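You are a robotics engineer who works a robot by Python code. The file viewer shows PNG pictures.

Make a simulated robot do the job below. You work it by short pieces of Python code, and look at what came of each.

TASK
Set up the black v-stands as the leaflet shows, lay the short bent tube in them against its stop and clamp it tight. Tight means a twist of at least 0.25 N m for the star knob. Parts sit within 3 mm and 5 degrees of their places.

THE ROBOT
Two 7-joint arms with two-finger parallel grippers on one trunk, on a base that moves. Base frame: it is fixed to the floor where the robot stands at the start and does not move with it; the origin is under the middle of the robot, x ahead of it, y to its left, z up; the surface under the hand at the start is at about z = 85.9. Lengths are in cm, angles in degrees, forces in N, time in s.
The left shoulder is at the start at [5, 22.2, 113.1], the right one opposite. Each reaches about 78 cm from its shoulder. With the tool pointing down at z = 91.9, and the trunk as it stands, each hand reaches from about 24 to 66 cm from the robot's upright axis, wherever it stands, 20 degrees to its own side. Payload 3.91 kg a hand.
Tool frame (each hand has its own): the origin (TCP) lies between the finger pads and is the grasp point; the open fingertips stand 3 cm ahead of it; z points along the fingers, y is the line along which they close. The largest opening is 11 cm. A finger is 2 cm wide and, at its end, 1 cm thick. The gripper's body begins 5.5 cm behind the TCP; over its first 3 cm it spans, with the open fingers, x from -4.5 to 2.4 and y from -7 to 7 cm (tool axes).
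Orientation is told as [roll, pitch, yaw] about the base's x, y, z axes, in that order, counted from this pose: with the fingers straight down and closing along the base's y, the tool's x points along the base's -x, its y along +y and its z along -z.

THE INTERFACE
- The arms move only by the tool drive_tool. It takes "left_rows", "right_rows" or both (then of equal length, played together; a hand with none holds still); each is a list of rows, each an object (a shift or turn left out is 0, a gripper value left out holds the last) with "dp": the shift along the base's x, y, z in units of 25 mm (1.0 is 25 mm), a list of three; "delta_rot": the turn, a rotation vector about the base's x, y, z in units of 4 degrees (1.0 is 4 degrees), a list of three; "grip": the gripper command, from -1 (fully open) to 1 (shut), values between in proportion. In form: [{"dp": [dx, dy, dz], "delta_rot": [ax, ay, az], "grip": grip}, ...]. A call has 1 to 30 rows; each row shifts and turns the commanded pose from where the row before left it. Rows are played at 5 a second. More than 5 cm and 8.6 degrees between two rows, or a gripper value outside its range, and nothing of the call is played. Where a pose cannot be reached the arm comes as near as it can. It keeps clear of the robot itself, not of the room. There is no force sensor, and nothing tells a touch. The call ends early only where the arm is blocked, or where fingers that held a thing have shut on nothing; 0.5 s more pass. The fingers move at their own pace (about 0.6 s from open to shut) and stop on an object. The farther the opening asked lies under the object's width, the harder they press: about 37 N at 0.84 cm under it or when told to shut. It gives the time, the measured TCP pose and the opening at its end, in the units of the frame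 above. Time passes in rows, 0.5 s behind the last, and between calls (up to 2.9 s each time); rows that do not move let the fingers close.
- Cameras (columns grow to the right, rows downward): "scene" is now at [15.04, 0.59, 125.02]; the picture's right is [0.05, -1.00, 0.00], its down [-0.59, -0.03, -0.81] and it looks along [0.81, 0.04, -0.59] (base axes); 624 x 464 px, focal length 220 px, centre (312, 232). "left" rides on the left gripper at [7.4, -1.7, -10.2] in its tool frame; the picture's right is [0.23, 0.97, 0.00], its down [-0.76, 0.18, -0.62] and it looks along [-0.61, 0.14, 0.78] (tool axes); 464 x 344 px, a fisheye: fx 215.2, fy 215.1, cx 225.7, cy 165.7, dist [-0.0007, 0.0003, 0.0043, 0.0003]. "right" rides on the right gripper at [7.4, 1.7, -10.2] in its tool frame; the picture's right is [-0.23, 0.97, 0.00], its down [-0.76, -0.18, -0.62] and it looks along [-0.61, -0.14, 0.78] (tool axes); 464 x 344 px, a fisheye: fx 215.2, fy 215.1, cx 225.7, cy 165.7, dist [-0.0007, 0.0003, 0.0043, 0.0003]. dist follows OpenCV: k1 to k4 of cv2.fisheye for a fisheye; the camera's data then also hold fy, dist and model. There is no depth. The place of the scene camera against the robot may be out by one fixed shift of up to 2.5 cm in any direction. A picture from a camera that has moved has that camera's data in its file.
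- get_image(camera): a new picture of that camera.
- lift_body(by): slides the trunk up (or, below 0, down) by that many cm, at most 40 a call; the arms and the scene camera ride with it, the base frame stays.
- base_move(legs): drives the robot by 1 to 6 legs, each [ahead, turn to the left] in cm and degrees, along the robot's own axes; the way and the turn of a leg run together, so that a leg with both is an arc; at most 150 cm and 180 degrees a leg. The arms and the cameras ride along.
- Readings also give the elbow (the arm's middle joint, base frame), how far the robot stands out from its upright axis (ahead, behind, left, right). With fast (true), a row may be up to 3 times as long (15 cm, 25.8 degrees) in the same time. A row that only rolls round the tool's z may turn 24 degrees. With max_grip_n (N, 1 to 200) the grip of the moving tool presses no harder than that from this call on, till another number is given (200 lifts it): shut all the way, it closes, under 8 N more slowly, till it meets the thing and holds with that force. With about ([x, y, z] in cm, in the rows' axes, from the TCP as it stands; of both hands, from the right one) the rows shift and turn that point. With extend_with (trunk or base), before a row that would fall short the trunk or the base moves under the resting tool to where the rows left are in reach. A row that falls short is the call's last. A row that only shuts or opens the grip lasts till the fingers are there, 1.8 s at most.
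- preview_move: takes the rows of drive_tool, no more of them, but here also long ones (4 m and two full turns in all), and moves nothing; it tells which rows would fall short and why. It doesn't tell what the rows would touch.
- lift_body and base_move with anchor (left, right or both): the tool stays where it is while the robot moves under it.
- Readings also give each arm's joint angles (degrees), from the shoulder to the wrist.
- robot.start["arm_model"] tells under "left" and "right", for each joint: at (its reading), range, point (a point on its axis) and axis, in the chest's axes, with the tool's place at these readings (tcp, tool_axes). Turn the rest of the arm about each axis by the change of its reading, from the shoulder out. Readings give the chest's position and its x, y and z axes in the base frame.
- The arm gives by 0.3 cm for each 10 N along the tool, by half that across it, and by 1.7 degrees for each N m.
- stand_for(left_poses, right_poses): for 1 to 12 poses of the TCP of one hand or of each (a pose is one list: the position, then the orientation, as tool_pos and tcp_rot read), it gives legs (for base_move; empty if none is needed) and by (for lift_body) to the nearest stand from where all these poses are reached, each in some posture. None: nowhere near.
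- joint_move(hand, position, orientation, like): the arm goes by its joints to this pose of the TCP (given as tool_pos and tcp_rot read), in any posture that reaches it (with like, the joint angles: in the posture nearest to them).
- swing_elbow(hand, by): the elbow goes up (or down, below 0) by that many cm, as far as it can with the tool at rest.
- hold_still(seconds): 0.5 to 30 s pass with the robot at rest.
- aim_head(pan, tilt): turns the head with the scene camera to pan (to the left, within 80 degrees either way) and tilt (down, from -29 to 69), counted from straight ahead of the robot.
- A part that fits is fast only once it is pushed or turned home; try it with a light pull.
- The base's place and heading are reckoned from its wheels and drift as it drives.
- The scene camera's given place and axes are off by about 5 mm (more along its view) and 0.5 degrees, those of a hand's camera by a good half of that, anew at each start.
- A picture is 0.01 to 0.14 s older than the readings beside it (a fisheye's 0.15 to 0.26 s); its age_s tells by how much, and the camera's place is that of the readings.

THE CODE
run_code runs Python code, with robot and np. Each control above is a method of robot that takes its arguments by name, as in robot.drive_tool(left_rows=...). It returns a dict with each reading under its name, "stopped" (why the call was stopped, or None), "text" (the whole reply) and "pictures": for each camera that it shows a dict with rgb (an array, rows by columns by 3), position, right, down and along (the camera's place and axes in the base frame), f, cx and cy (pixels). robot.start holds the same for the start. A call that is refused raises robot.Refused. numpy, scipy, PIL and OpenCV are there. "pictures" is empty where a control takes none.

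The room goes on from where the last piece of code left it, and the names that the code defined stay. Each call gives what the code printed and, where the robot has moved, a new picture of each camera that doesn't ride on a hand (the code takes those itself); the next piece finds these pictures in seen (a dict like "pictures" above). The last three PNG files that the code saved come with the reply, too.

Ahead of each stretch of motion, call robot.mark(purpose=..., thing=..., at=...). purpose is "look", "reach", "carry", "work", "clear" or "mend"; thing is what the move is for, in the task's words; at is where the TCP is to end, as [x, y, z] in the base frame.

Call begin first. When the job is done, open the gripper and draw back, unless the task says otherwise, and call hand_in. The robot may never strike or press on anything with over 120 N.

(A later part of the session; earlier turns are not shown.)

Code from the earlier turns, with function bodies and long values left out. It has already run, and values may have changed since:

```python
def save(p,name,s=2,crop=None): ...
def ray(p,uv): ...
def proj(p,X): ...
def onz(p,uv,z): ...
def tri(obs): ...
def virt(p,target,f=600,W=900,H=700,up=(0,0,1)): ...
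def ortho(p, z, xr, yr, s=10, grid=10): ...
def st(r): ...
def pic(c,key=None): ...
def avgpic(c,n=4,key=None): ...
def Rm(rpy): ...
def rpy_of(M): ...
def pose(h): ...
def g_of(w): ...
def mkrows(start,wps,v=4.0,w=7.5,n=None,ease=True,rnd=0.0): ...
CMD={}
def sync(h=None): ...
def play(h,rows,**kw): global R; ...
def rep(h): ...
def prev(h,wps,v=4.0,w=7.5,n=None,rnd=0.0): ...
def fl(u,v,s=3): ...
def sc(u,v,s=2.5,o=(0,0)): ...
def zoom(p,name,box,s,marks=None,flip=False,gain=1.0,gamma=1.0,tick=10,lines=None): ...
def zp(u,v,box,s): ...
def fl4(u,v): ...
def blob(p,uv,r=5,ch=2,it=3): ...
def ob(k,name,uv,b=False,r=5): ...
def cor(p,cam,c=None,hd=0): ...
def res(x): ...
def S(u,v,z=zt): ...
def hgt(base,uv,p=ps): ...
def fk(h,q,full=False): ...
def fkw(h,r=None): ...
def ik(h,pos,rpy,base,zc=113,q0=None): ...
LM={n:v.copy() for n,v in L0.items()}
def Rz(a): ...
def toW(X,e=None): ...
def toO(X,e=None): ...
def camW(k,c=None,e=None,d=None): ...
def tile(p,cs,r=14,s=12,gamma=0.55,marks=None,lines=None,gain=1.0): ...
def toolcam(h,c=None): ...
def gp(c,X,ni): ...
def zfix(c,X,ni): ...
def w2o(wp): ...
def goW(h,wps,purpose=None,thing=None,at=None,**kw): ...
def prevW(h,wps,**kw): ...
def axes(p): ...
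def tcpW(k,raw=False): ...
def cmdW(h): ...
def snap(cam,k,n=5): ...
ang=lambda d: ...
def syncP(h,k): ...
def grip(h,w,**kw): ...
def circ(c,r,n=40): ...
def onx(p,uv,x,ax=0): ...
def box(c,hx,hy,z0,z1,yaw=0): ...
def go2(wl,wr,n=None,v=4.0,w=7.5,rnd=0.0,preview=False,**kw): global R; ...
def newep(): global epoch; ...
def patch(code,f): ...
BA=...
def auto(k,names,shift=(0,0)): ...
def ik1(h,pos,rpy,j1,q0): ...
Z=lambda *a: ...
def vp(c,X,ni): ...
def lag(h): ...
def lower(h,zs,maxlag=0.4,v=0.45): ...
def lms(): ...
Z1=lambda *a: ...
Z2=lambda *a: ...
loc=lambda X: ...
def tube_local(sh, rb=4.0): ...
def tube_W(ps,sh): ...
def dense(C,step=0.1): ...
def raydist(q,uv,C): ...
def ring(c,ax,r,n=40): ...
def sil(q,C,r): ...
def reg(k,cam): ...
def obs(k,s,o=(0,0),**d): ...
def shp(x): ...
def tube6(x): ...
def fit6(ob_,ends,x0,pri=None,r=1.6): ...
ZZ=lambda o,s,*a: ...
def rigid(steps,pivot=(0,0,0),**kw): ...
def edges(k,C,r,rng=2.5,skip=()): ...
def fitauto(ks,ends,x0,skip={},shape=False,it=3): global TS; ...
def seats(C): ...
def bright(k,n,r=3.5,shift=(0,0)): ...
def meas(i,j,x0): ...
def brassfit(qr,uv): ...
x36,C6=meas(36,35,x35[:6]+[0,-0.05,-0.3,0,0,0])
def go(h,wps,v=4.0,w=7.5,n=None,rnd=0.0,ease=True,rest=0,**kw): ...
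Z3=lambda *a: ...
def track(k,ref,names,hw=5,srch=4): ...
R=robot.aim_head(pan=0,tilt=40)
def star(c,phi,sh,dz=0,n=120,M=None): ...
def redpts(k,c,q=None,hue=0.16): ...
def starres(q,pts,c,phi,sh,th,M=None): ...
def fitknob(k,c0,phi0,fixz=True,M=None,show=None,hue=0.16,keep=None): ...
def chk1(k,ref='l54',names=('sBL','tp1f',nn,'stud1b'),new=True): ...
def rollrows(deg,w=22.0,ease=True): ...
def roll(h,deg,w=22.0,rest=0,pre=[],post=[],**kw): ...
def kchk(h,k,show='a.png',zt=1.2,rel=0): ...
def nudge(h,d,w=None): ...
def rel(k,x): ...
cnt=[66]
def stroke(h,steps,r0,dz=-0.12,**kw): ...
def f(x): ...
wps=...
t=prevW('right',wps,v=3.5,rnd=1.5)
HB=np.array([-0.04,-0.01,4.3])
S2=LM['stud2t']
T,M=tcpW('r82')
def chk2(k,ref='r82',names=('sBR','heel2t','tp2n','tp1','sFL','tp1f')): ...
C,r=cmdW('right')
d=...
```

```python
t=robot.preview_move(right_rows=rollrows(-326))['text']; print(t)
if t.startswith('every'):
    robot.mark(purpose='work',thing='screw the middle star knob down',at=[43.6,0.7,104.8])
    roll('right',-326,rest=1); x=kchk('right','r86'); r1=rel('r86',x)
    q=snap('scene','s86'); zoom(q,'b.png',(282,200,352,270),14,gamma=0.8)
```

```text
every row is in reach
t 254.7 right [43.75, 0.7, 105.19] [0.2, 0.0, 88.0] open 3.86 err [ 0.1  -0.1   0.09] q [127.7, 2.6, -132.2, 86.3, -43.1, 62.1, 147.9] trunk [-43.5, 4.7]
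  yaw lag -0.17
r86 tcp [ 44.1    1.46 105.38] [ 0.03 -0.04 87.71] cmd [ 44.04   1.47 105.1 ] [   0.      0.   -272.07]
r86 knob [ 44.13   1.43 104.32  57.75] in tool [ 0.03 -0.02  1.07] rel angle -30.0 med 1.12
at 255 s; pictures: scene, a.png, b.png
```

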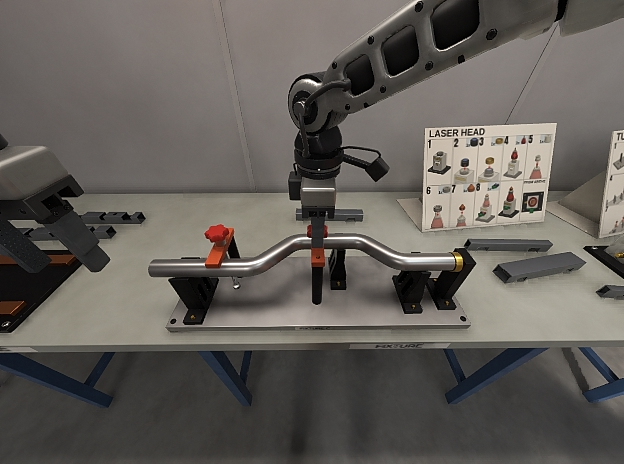

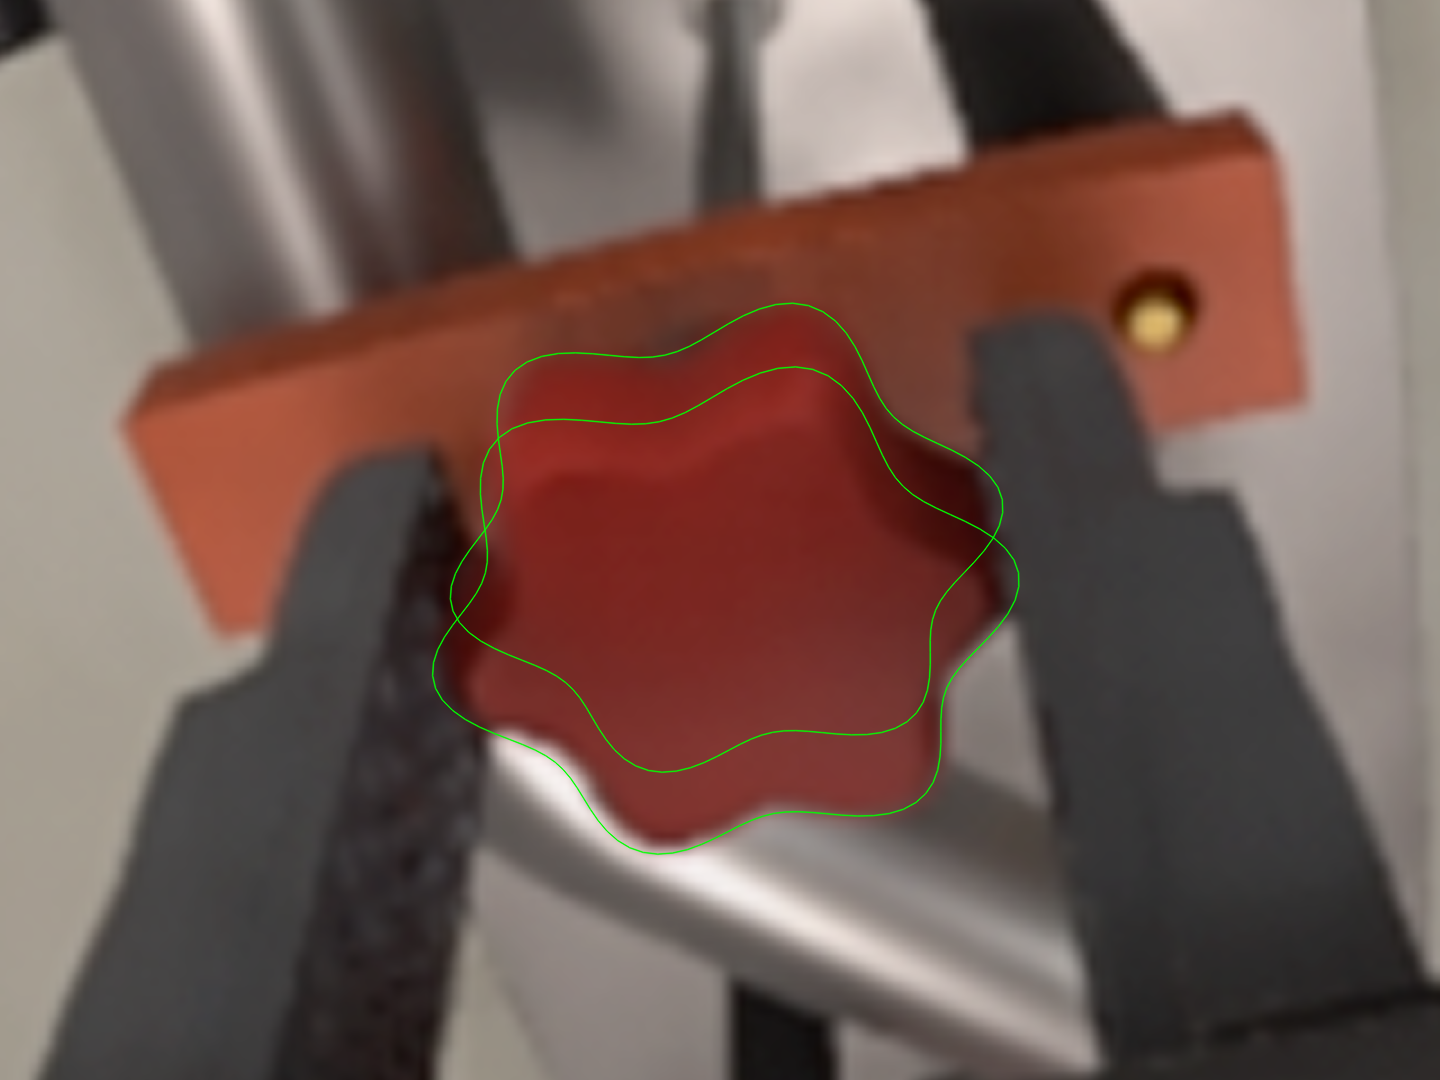

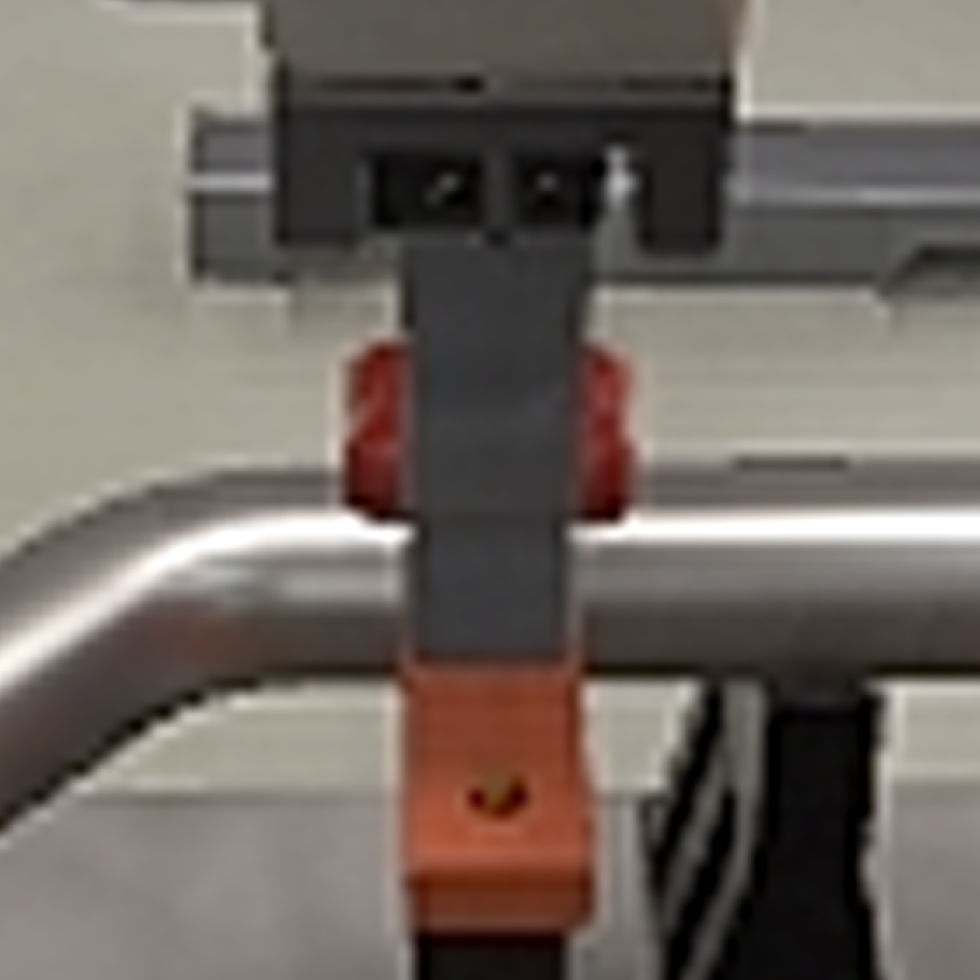

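```python
def unwind(h,deg,d=None):
    t=robot.preview_move(**{h+'_rows':rollrows(deg,23.5)})['text']; print(t)
    if not t.startswith('every'): return None
    roll(h,deg,w=23.5,pre=[dict(grip=g_of(5.3))]+([nudge(h,d)] if d is not None else []),rest=1); cnt[0]+=1; k=h[0]+str(cnt[0])
    x=kchk(h,k,show='b.png'); return x[:3]-tcpW(k)[0]
cnt[0]=86
d=unwind('right',326,[0,0,0.15]); print(d)
if d is not None and np.hypot(*d[:2])<0.25:
    t=robot.preview_move(right_rows=rollrows(-326))['text']; print(t)
    if t.startswith('every'): free,r1=stroke('right',[-326],(r1-326)%60); print(free,r1)
```

```text
every row is in reach
t 258.9 right [43.76, 0.68, 105.17] [-0.3, -0.4, 54.3] open 5.27 err [ 0.11 -0.12 -0.08] q [101.8, 14.7, -96.1, 86.9, -78.7, 87.4, -163.3] trunk [-43.5, 4.7]
  yaw lag 0.13
r87 tcp [ 44.11   1.5  105.32] [-0.14 -0.3  54.04] cmd [ 44.04   1.47 105.25] [ 0.    0.   53.93]
r87 knob [ 44.16   1.57 104.15  58.01] in tool [-0.08 -0.    1.17] rel angle 4.0 med 0.66
[ 0.05  0.07 -1.17]
every row is in reach
t 263.3 right [43.82, 0.65, 105.05] [-0.3, 0.0, 88.2] open 3.87 err [ 0.17 -0.15 -0.08] q [127.5, 2.9, -132.1, 86.9, -43.9, 61.5, 148.2] trunk [-43.5, 4.7]
  yaw lag 0.03
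r88 tcp [ 44.06   1.53 105.28] [-0.12 -0.17 88.03] cmd [ 44.04   1.47 105.13] [   0.      0.   -272.07]
r88 knob [ 44.07   1.51 104.21  92.95] in tool [ 0.02 -0.01  1.06] rel angle 4.9 med 0.98
  slip 0.9
True 4.917393188534618
at 263 s; pictures: scene, b.png, a.png
```

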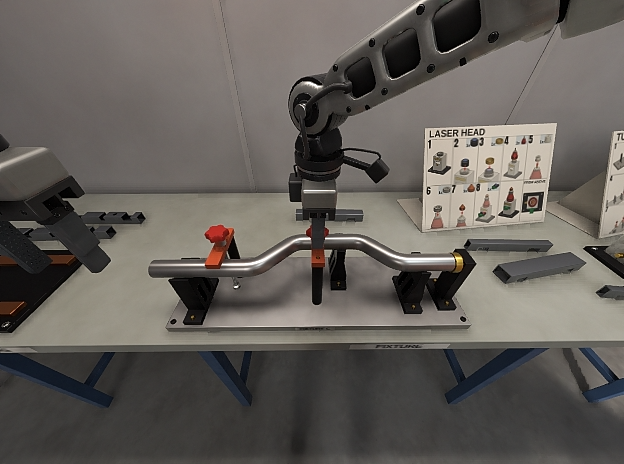

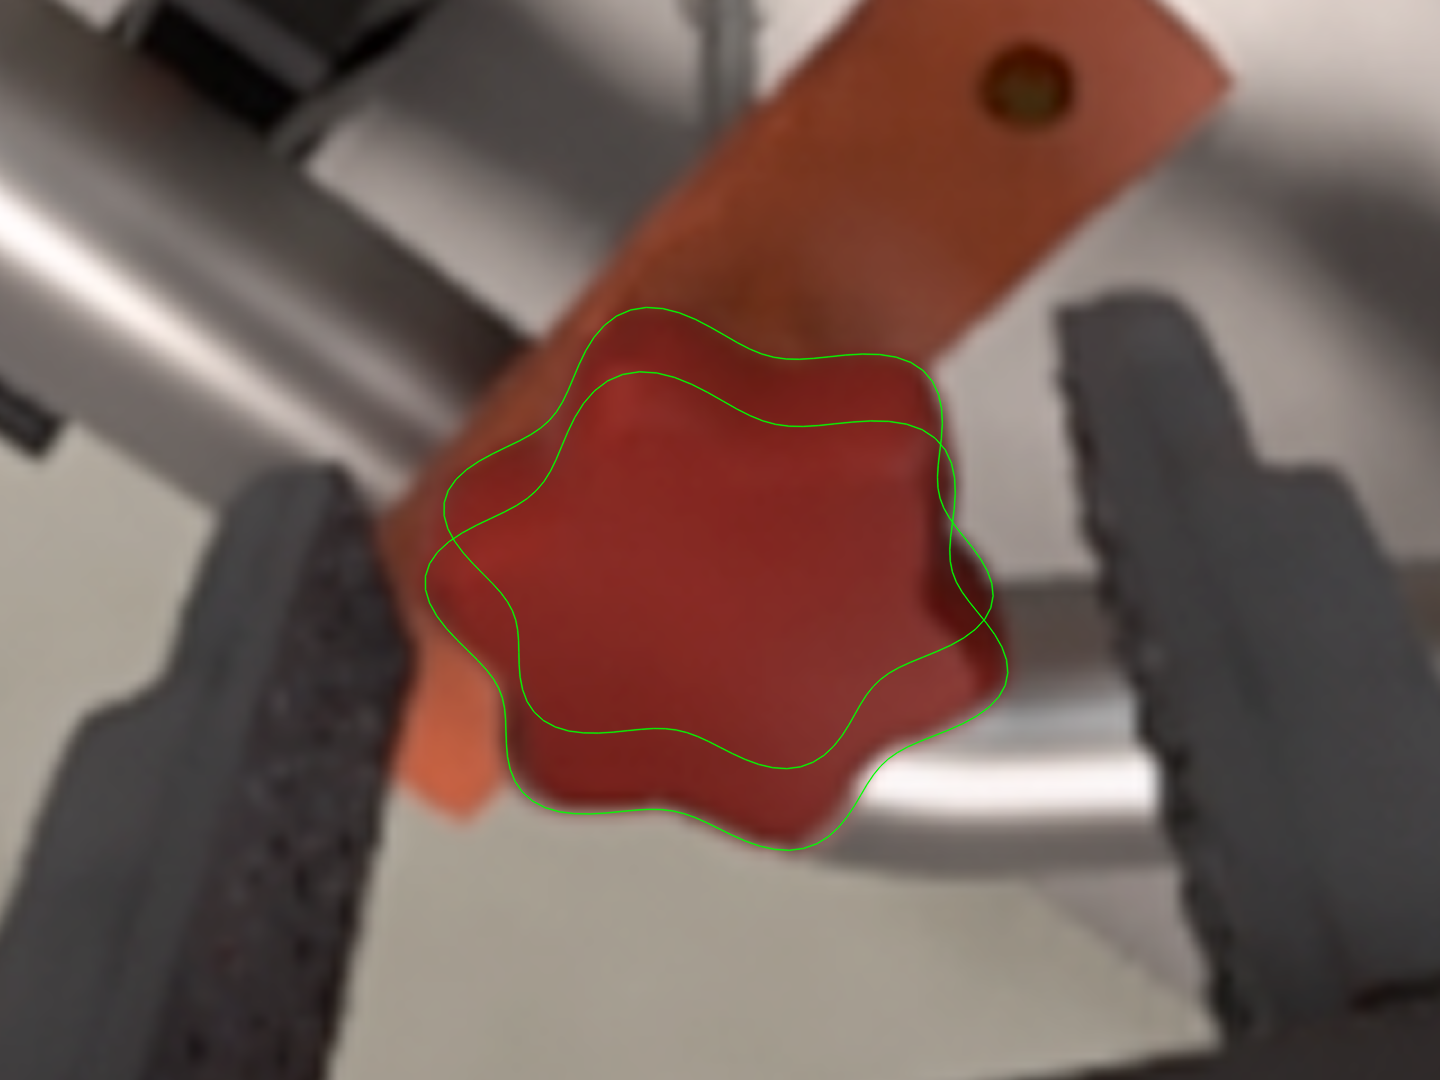

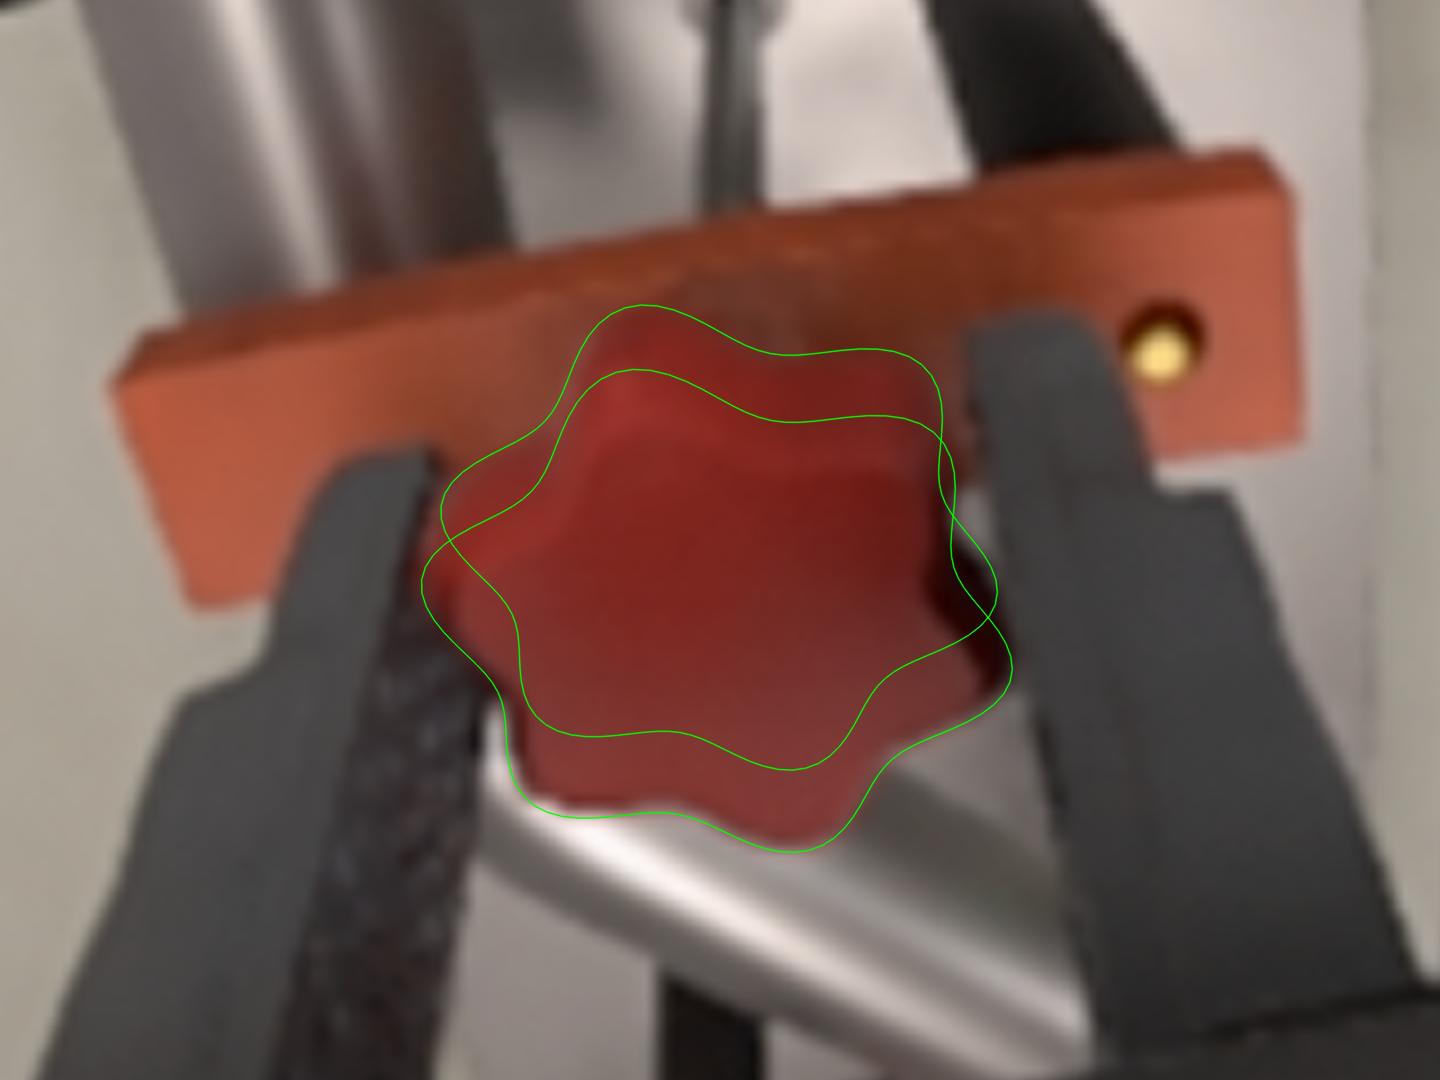

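```python
for steps in ([-326],[-165,-161]):
    d=unwind('right',326); print(d)
    if d is None or np.hypot(*d[:2])>0.25: break
    t=robot.preview_move(right_rows=rollrows(-326))['text']; print(t)
    if not t.startswith('every'): break
    free,r1=stroke('right',steps,(r1-326)%60); print(free,r1)
    if not free: break
```

```text
every row is in reach
t 267.2 right [43.68, 0.62, 104.88] [0.2, 0.0, 54.7] open 5.28 err [ 0.03 -0.18 -0.25] q [101.5, 14.5, -96.2, 86.5, -78.4, 87.4, -164.0] trunk [-43.5, 4.7]
  yaw lag 0.53
r89 tcp [ 44.16   1.47 105.23] [ 0.17 -0.07 54.4 ] cmd [ 44.04   1.47 105.13] [ 0.    0.   53.93]
r89 knob [ 44.11   1.5  104.18  34.2 ] in tool [0.   0.06 1.06] rel angle -20.2 med 0.84
[-0.05  0.03 -1.06]
every row is in reach
t 272.1 right [43.77, 0.7, 104.92] [0.3, 0.0, 88.3] open 3.85 err [ 0.12 -0.1  -0.09] q [126.2, 3.7, -130.5, 86.5, -45.7, 62.8, 149.1] trunk [-43.5, 4.7]
  yaw lag 0.13
r90 tcp [ 44.17   1.62 105.11] [ 0.05 -0.13 88.13] cmd [ 44.04   1.47 105.01] [   0.      0.   -272.07]
r90 knob [ 44.18   1.57 104.12  67.18] in tool [ 0.04 -0.02  1.  ] rel angle -20.9 med 1.21
  slip 0.1
True -20.944456882661143
every row is in reach
t 276.0 right [43.74, 0.65, 104.85] [-0.1, -0.1, 54.7] open 5.34 err [ 0.09 -0.15 -0.16] q [100.9, 14.7, -95.8, 86.7, -79.4, 87.6, -163.9] trunk [-43.5, 4.7]
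  yaw lag 0.53
r91 tcp [ 44.14   1.53 105.  ] [-0.09 -0.24 54.47] cmd [ 44.04   1.47 105.01] [ 0.    0.   53.93]
r91 knob [ 44.08   1.58 103.94  67.03] in tool [-0.01  0.08  1.07] rel angle 12.6 med 0.6
[-0.05  0.06 -1.07]
every row is in reach
t 279.3 right [43.65, 0.72, 104.79] [0.0, -0.1, -110.9] open 3.77 err [-0.   -0.08 -0.1 ] q [110.3, 12.6, -108.3, 86.7, -69.0, 78.3, -0.8] trunk [-43.5, 4.7]
  yaw lag -0.07
r92 tcp [ 44.13   1.59 104.84] [   0.03   -0.06 -111.16] cmd [ 44.04   1.47 104.89] [   0.      0.   -111.07]
r92 knob [ 44.14   1.64 103.98 -98.67] in tool [ 0.05 -0.01  0.86] rel angle 12.5 med 1.06
  slip -0.6
t 281.8 right [43.75, 0.63, 104.55] [0.0, 0.1, 88.2] open 3.77 err [ 0.1  -0.17 -0.34] q [126.1, 3.9, -130.3, 86.9, -46.4, 62.6, 149.7] trunk [-43.5, 4.7]
  yaw lag 0.03
r93 tcp [ 44.14   1.59 104.83] [ 0.   -0.14 88.07] cmd [ 44.04   1.47 104.89] [   0.      0.   -272.07]
r93 knob [ 44.15   1.57 103.91 101.13] in tool [ 0.02 -0.    0.92] rel angle 13.1 med 0.96
  slip 0.0
True 13.064727392811093
at 282 s; pictures: scene, b.png, a.png
```

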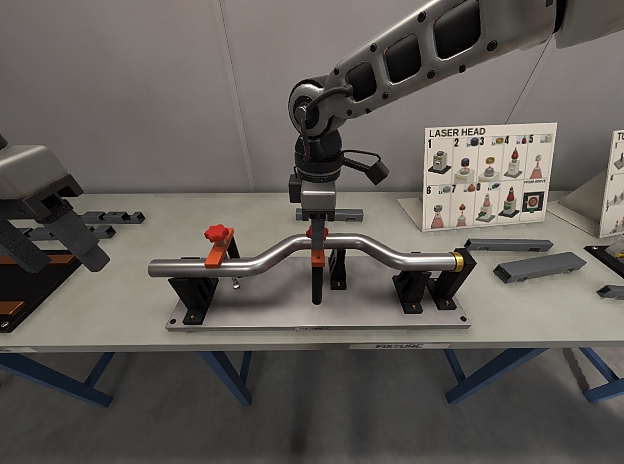

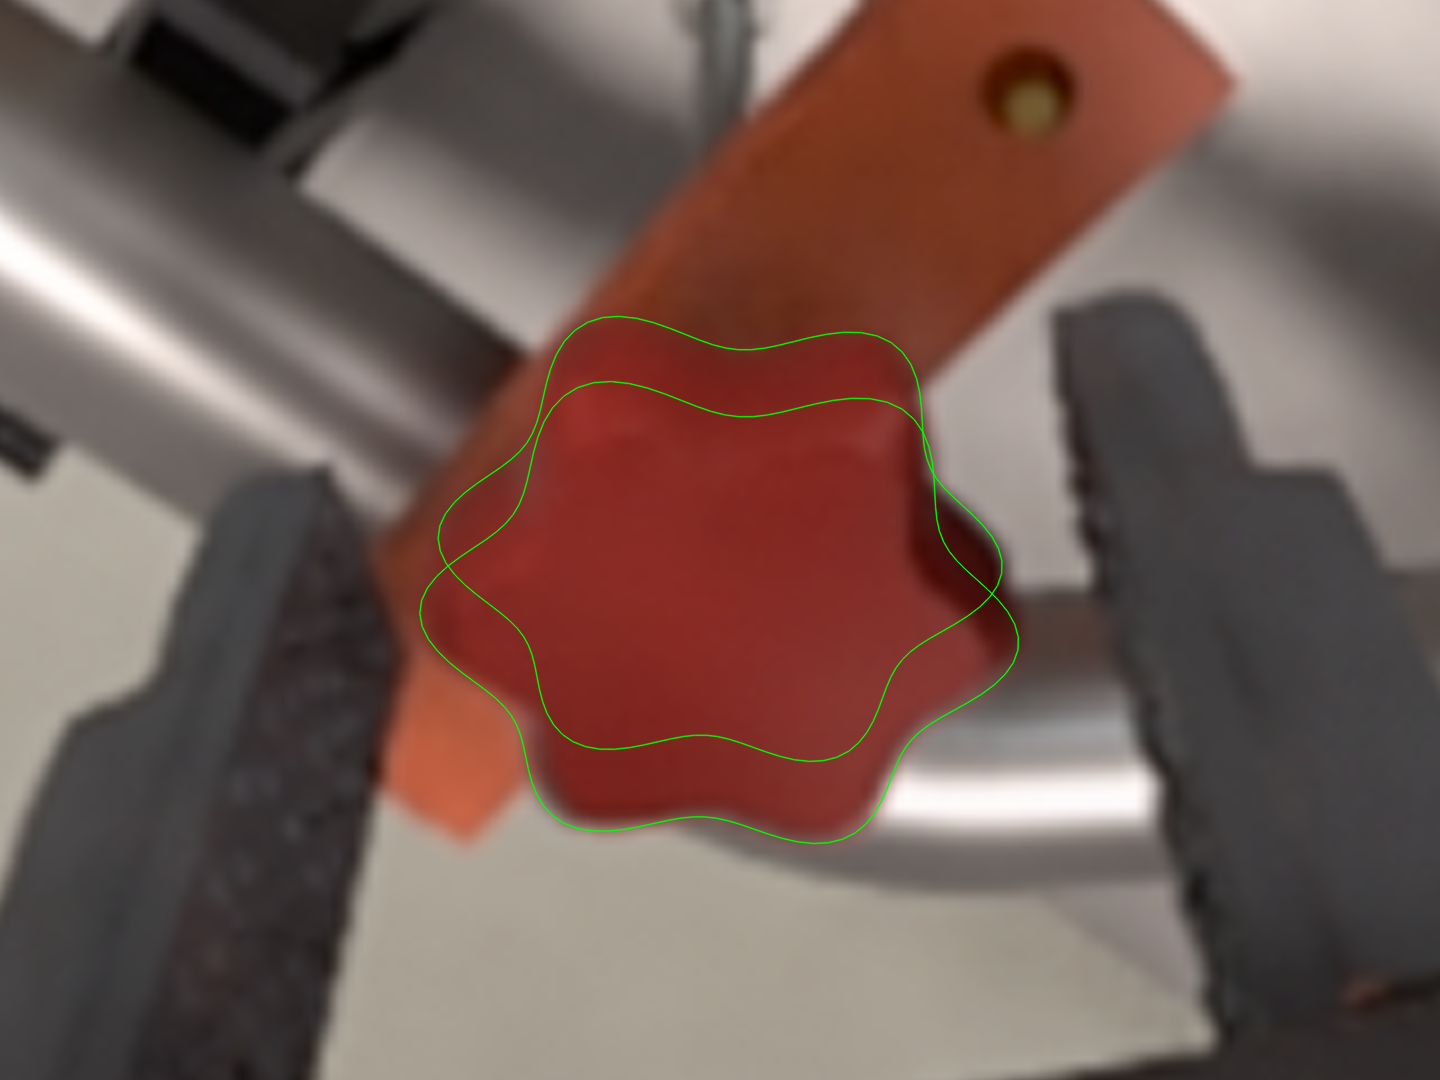

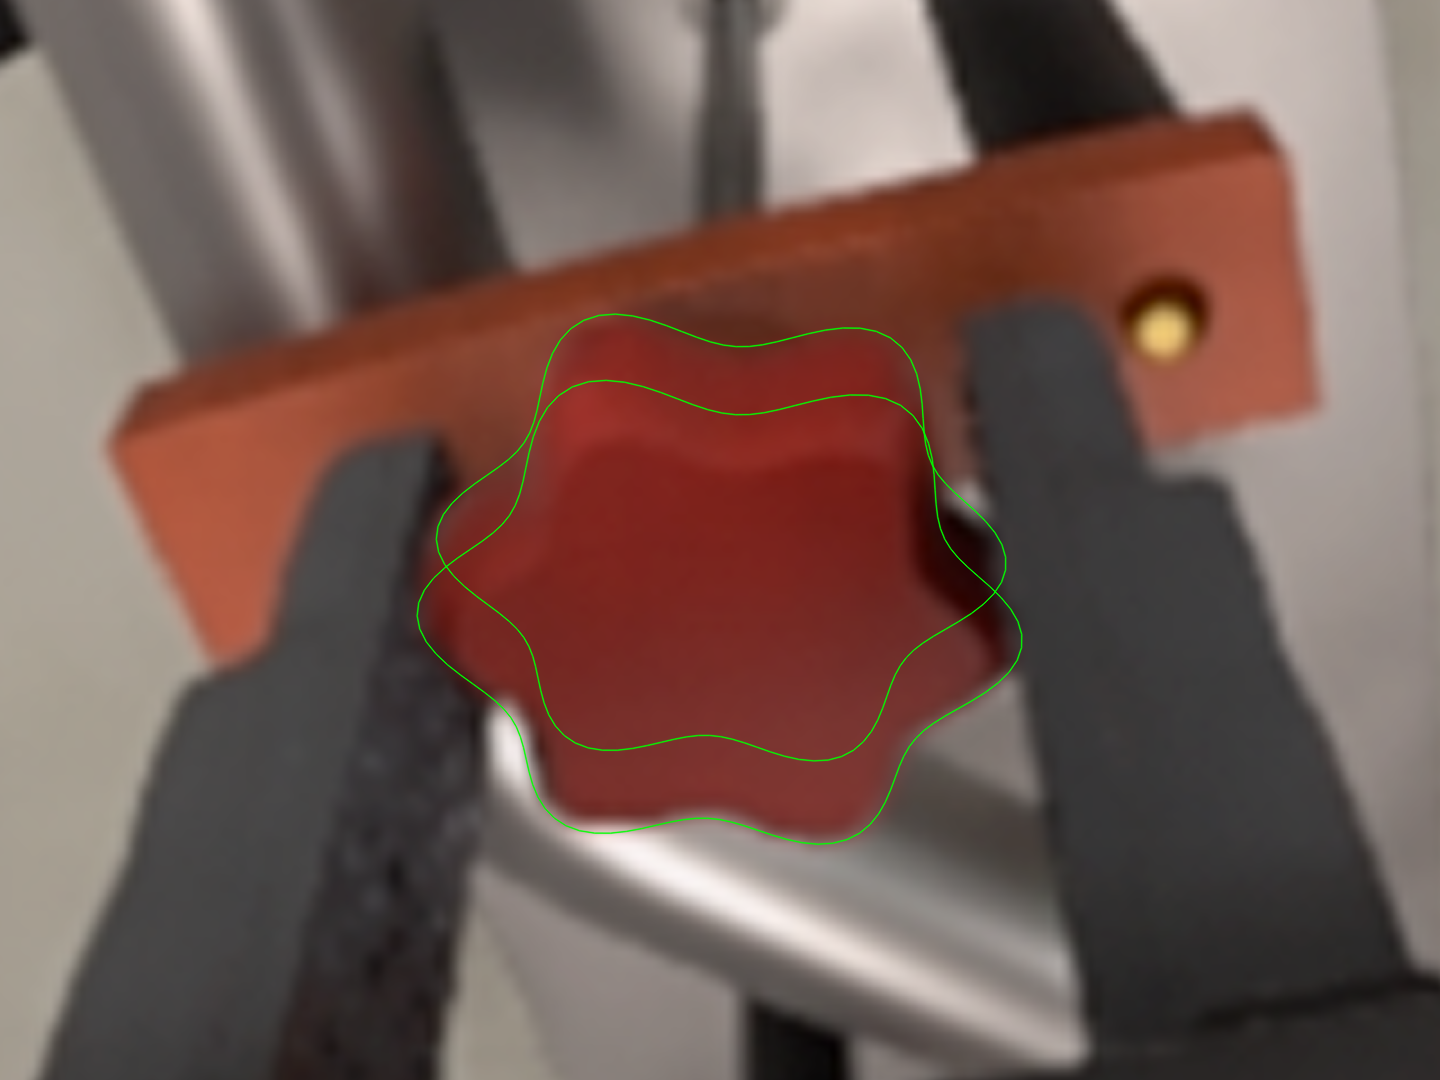

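```python
d=unwind('right',326); print(d)
if d is not None and np.hypot(*d[:2])<0.25:
    free,r1=stroke('right',[-140,-45,-35,-35,-35,-35],(r1-326)%60); print(free,r1)
```

```text
every row is in reach
t 286.4 right [43.79, 0.68, 104.6] [0.0, 0.0, 54.4] open 5.28 err [ 0.14 -0.12 -0.29] q [101.1, 14.5, -96.1, 86.6, -79.2, 87.5, -163.5] trunk [-43.5, 4.7]
  yaw lag 0.23
r94 tcp [ 44.25   1.52 104.97] [-0.19 -0.03 54.13] cmd [ 44.04   1.47 104.89] [ 0.    0.   53.93]
r94 knob [ 44.24   1.5  103.72  41.29] in tool [ 0.03 -0.    1.25] rel angle -12.8 med 0.83
[-0.01 -0.02 -1.25]
t 289.5 right [43.76, 0.67, 104.55] [-0.1, 0.1, -85.1] open 3.78 err [ 0.11 -0.13 -0.22] q [107.9, 13.3, -105.2, 86.7, -71.6, 80.6, -25.8] trunk [-43.5, 4.7]
  yaw lag 0.73
r95 tcp [ 44.     1.53 104.97] [ -0.2   -0.02 -85.45] cmd [ 44.04   1.47 104.77] [  0.     0.   -86.07]
r95 knob [ 44.01   1.64 104.07 -97.52] in tool [0.11 0.02 0.9 ] rel angle -12.1 med 1.08
  slip 0.9
t 290.7 right [43.74, 0.65, 104.54] [0.0, 0.2, -129.1] open 3.77 err [ 0.09 -0.15 -0.23] q [110.9, 12.5, -109.3, 86.9, -68.2, 77.2, 17.2] trunk [-43.5, 4.7]
  yaw lag 1.73
r96 tcp [ 44.06   1.48 104.8 ] [  -0.14    0.14 -129.46] cmd [ 44.04   1.47 104.77] [   0.      0.   -131.07]
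r96 knob [  44.14    1.61  103.92 -141.59] in tool [ 0.15 -0.01  0.88] rel angle -12.1 med 0.94
  slip 0.8
False -12.131972259672352
at 291 s; pictures: scene, b.png, a.png
```

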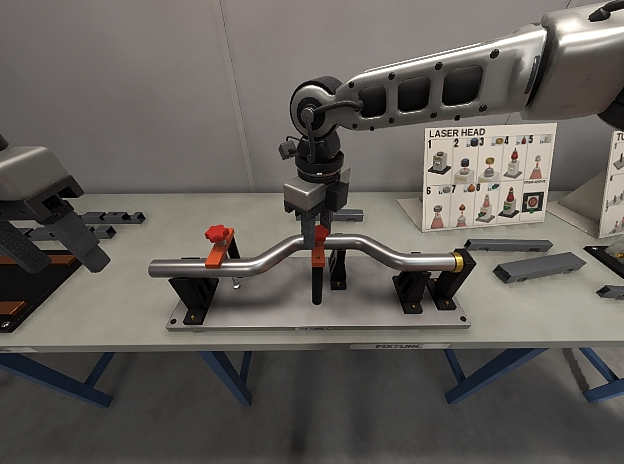

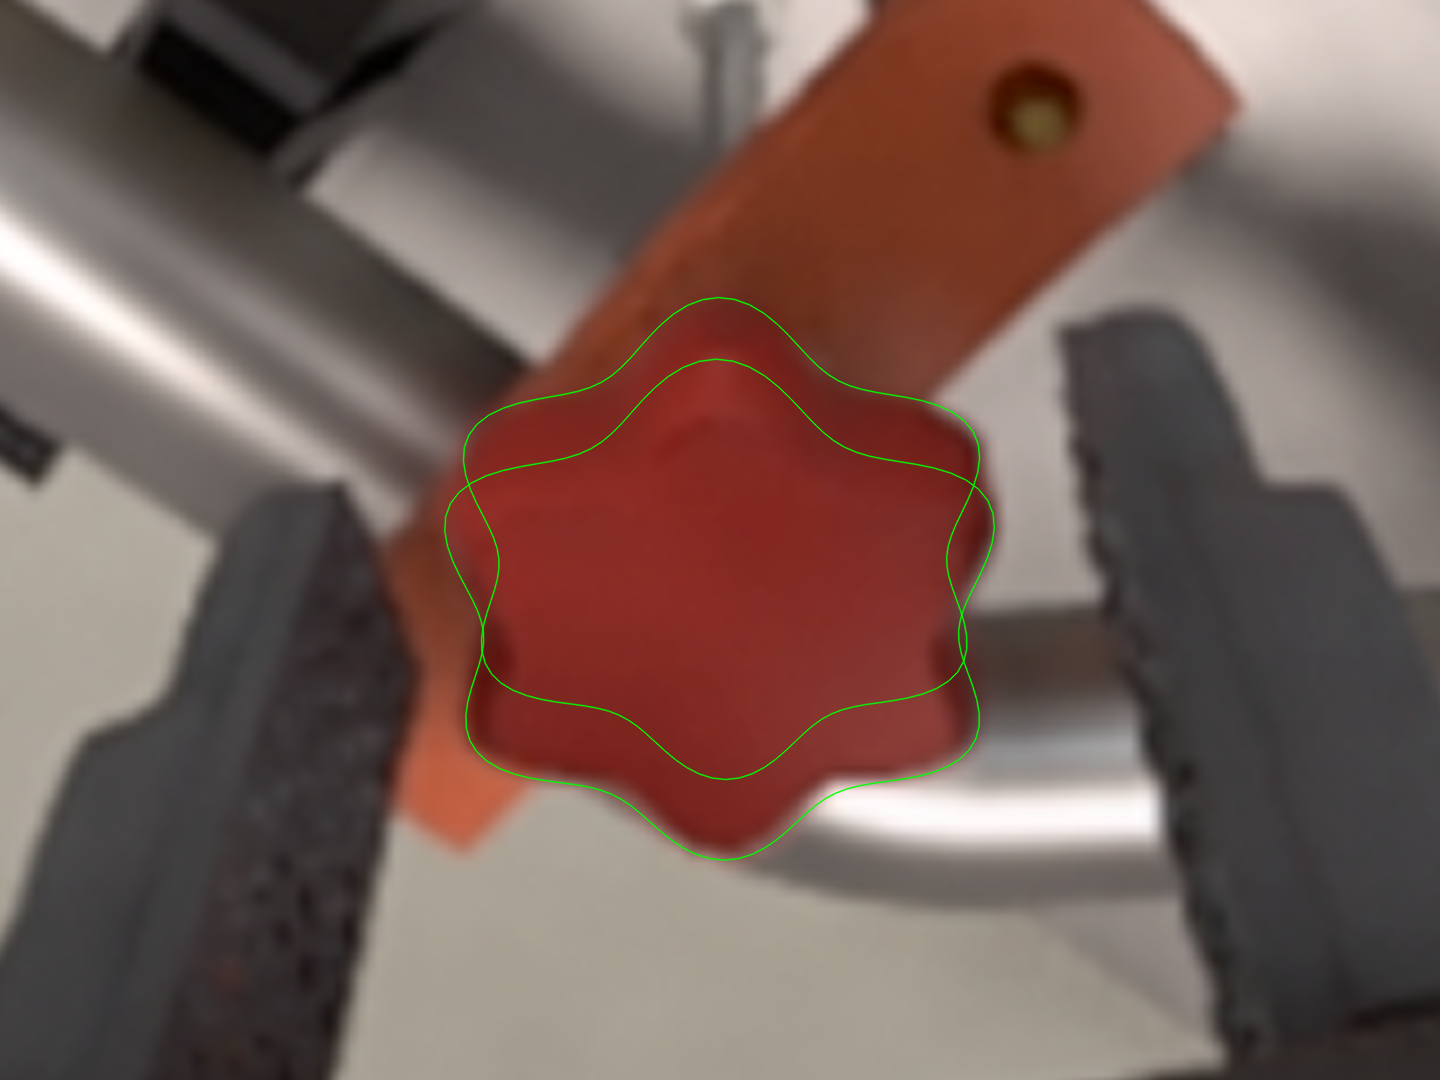

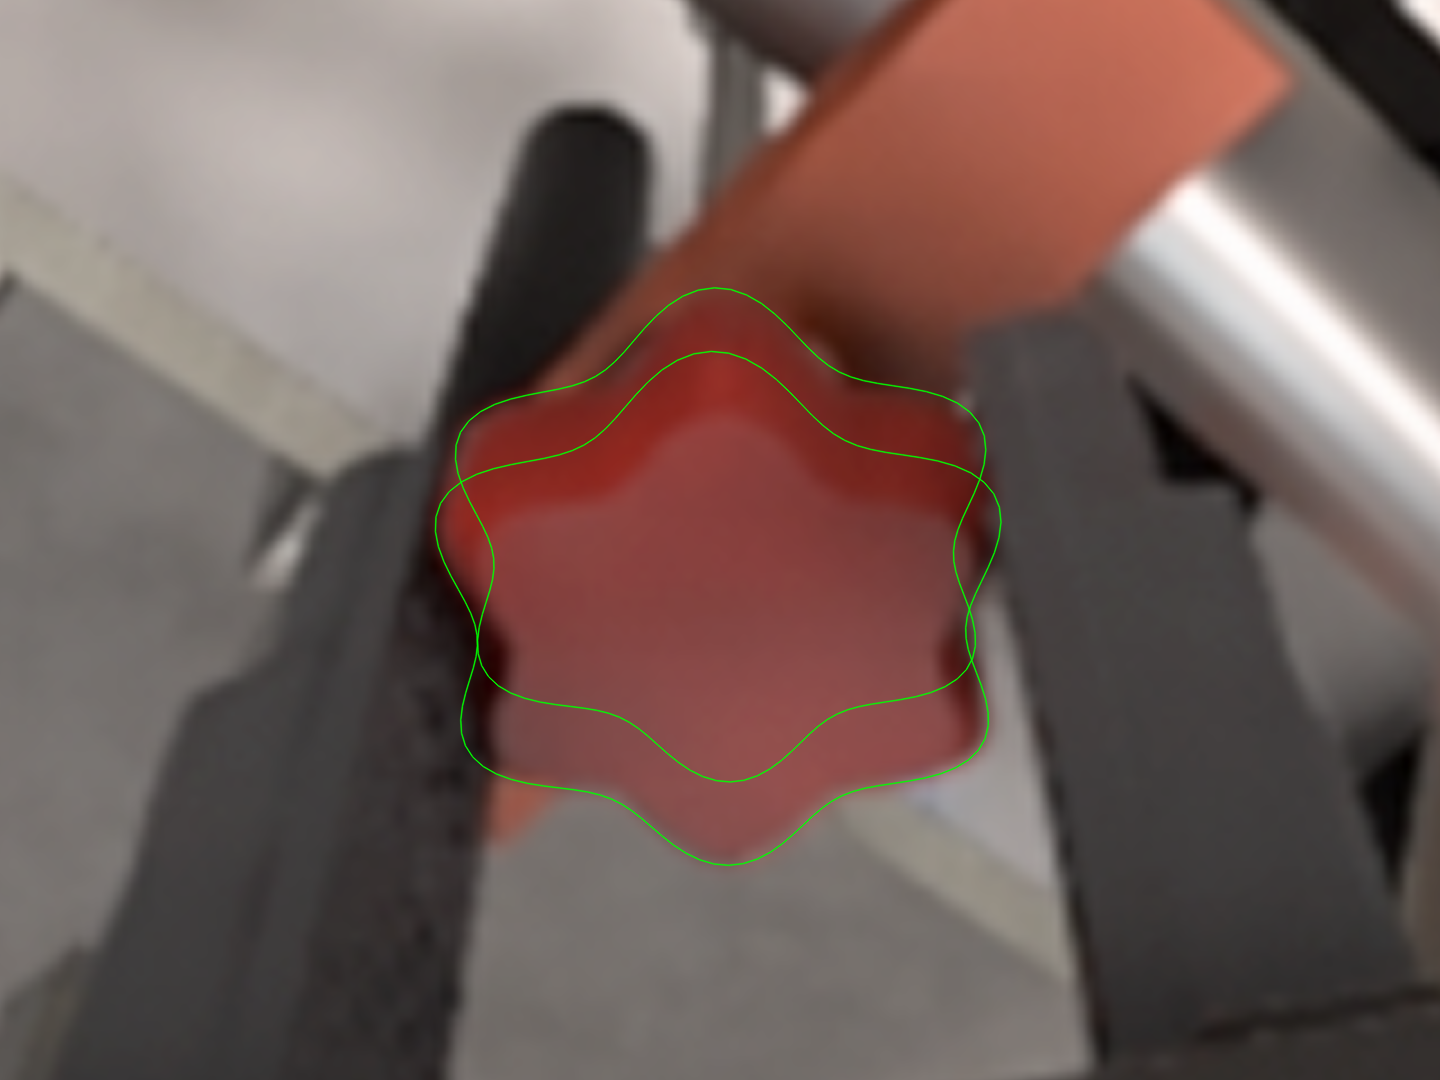

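```python
g=robot.get_image(camera='right'); print(g['text'][:700])
x=kchk('right','r97',show=None)
```

```text
taken
r97 tcp [ 44.06   1.48 104.8 ] [  -0.14    0.14 -129.46] cmd [ 44.04   1.47 104.77] [   0.      0.   -131.07]
r97 knob [  44.13    1.6   103.9  -141.52] in tool [ 0.13 -0.02  0.9 ] rel angle -12.1 med 0.66
at 291 s; pictures: none, as the robot has not moved
```

```python
T,r=cmdW('right')
wps=[([T[0],T[1],110],r,6.0),([39,-10,113],[0,0,-115],6.0),([33,-24,113],[0,0,-90],6.0)]
t=prevW('right',wps,v=3.5,rnd=1)
robot.mark(purpose='clear',thing='middle star knob',at=[round(float(a),1) for a in toO(wps[-1][0])])
grip('right',6.0); print('yaw lag',round((pose('right')[1][2]-CMD['right'][1][2]+180)%360-180,2)); x=kchk('right','r98')
```

```text
11 rows: every row is in reach
t 291.2 right [43.71, 0.5, 104.53] [-0.2, 0.1, -130.5] open 5.98 err [ 0.06 -0.3  -0.24] q [110.9, 12.7, -109.5, 86.9, -68.2, 77.2, 18.3] trunk [-43.5, 4.7]
yaw lag 0.33
r98 tcp [ 44.18   1.38 104.68] [  -0.18    0.06 -130.75] cmd [ 44.04   1.47 104.77] [   0.      0.   -131.07]
r98 knob [  44.29    1.63  103.95 -142.49] in tool [ 0.26 -0.08  0.73] rel angle -11.7 med 0.6
at 291 s; pictures: scene, a.png
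```

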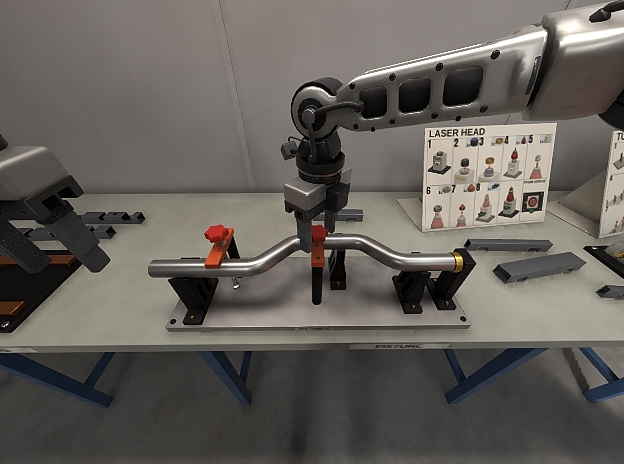

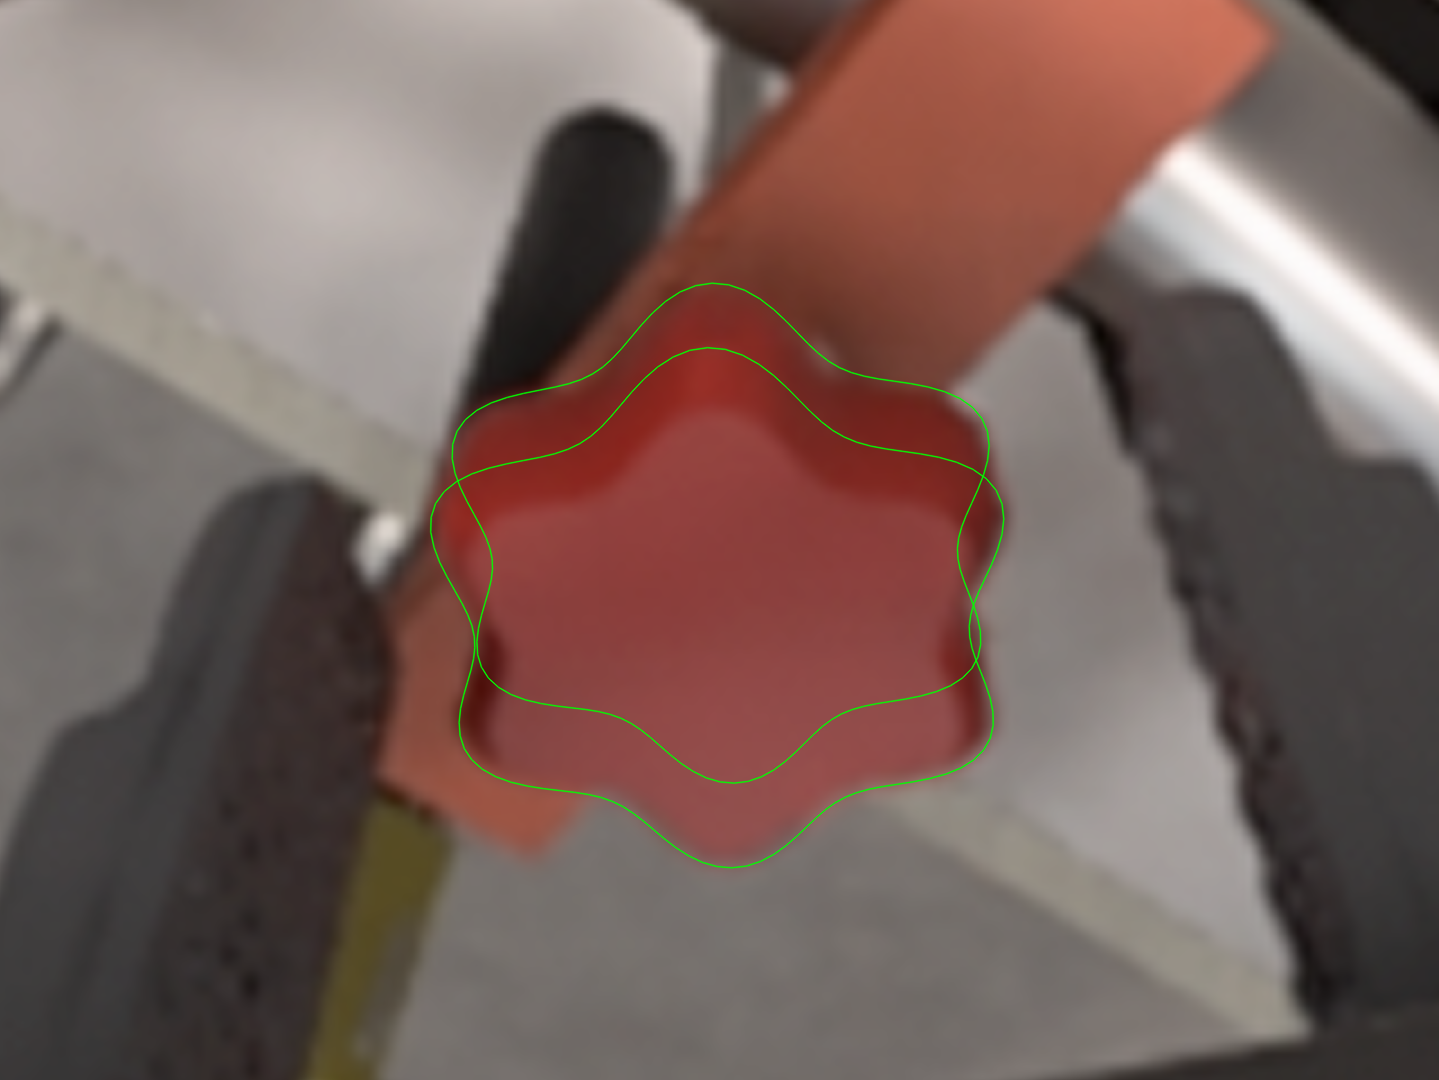

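```python
goW('right',wps,v=3.5,rnd=1,rest=2)
q=snap('scene','s99'); zoom(q,'a.png',(135,200,495,340),4.5,gamma=0.8)
q=snap('right','r99'); zoom(q,'b.png',(0,0,464,344),3.5,gamma=0.8,marks=[LM[n] for n in ['sFR','sBR','tp4n','tp4f','tp3n','tp3f']])
q=snap('left','l99'); zoom(q,'c.png',(0,0,464,344),3.5,gamma=0.8)
print(x36)
```

```text
t 294.1 right [32.85, -24.9, 112.73] [0.2, -0.2, -89.4] open 5.98 err [ 0.13 -0.19 -0.27] q [125.2, 67.0, -104.0, 121.9, -69.0, 98.7, -36.4] trunk [-43.5, 4.7]
r99 tcp [ 33.07 -24.   112.93] [  0.17  -0.29 -89.71] cmd [ 33. -24. 113.] [  0.   0. -90.]
l99 tcp [ 30.91  30.81 112.89] [-0.1   0.08 -0.15] cmd [ 31.    31.01 113.  ] [ 0.    0.   -0.08]
[45.24  8.71 97.66 -0.02 -0.35 -0.01 10.14 30.14 56.12  1.67]
at 294 s; pictures: scene, a.png, b.png, c.png
```

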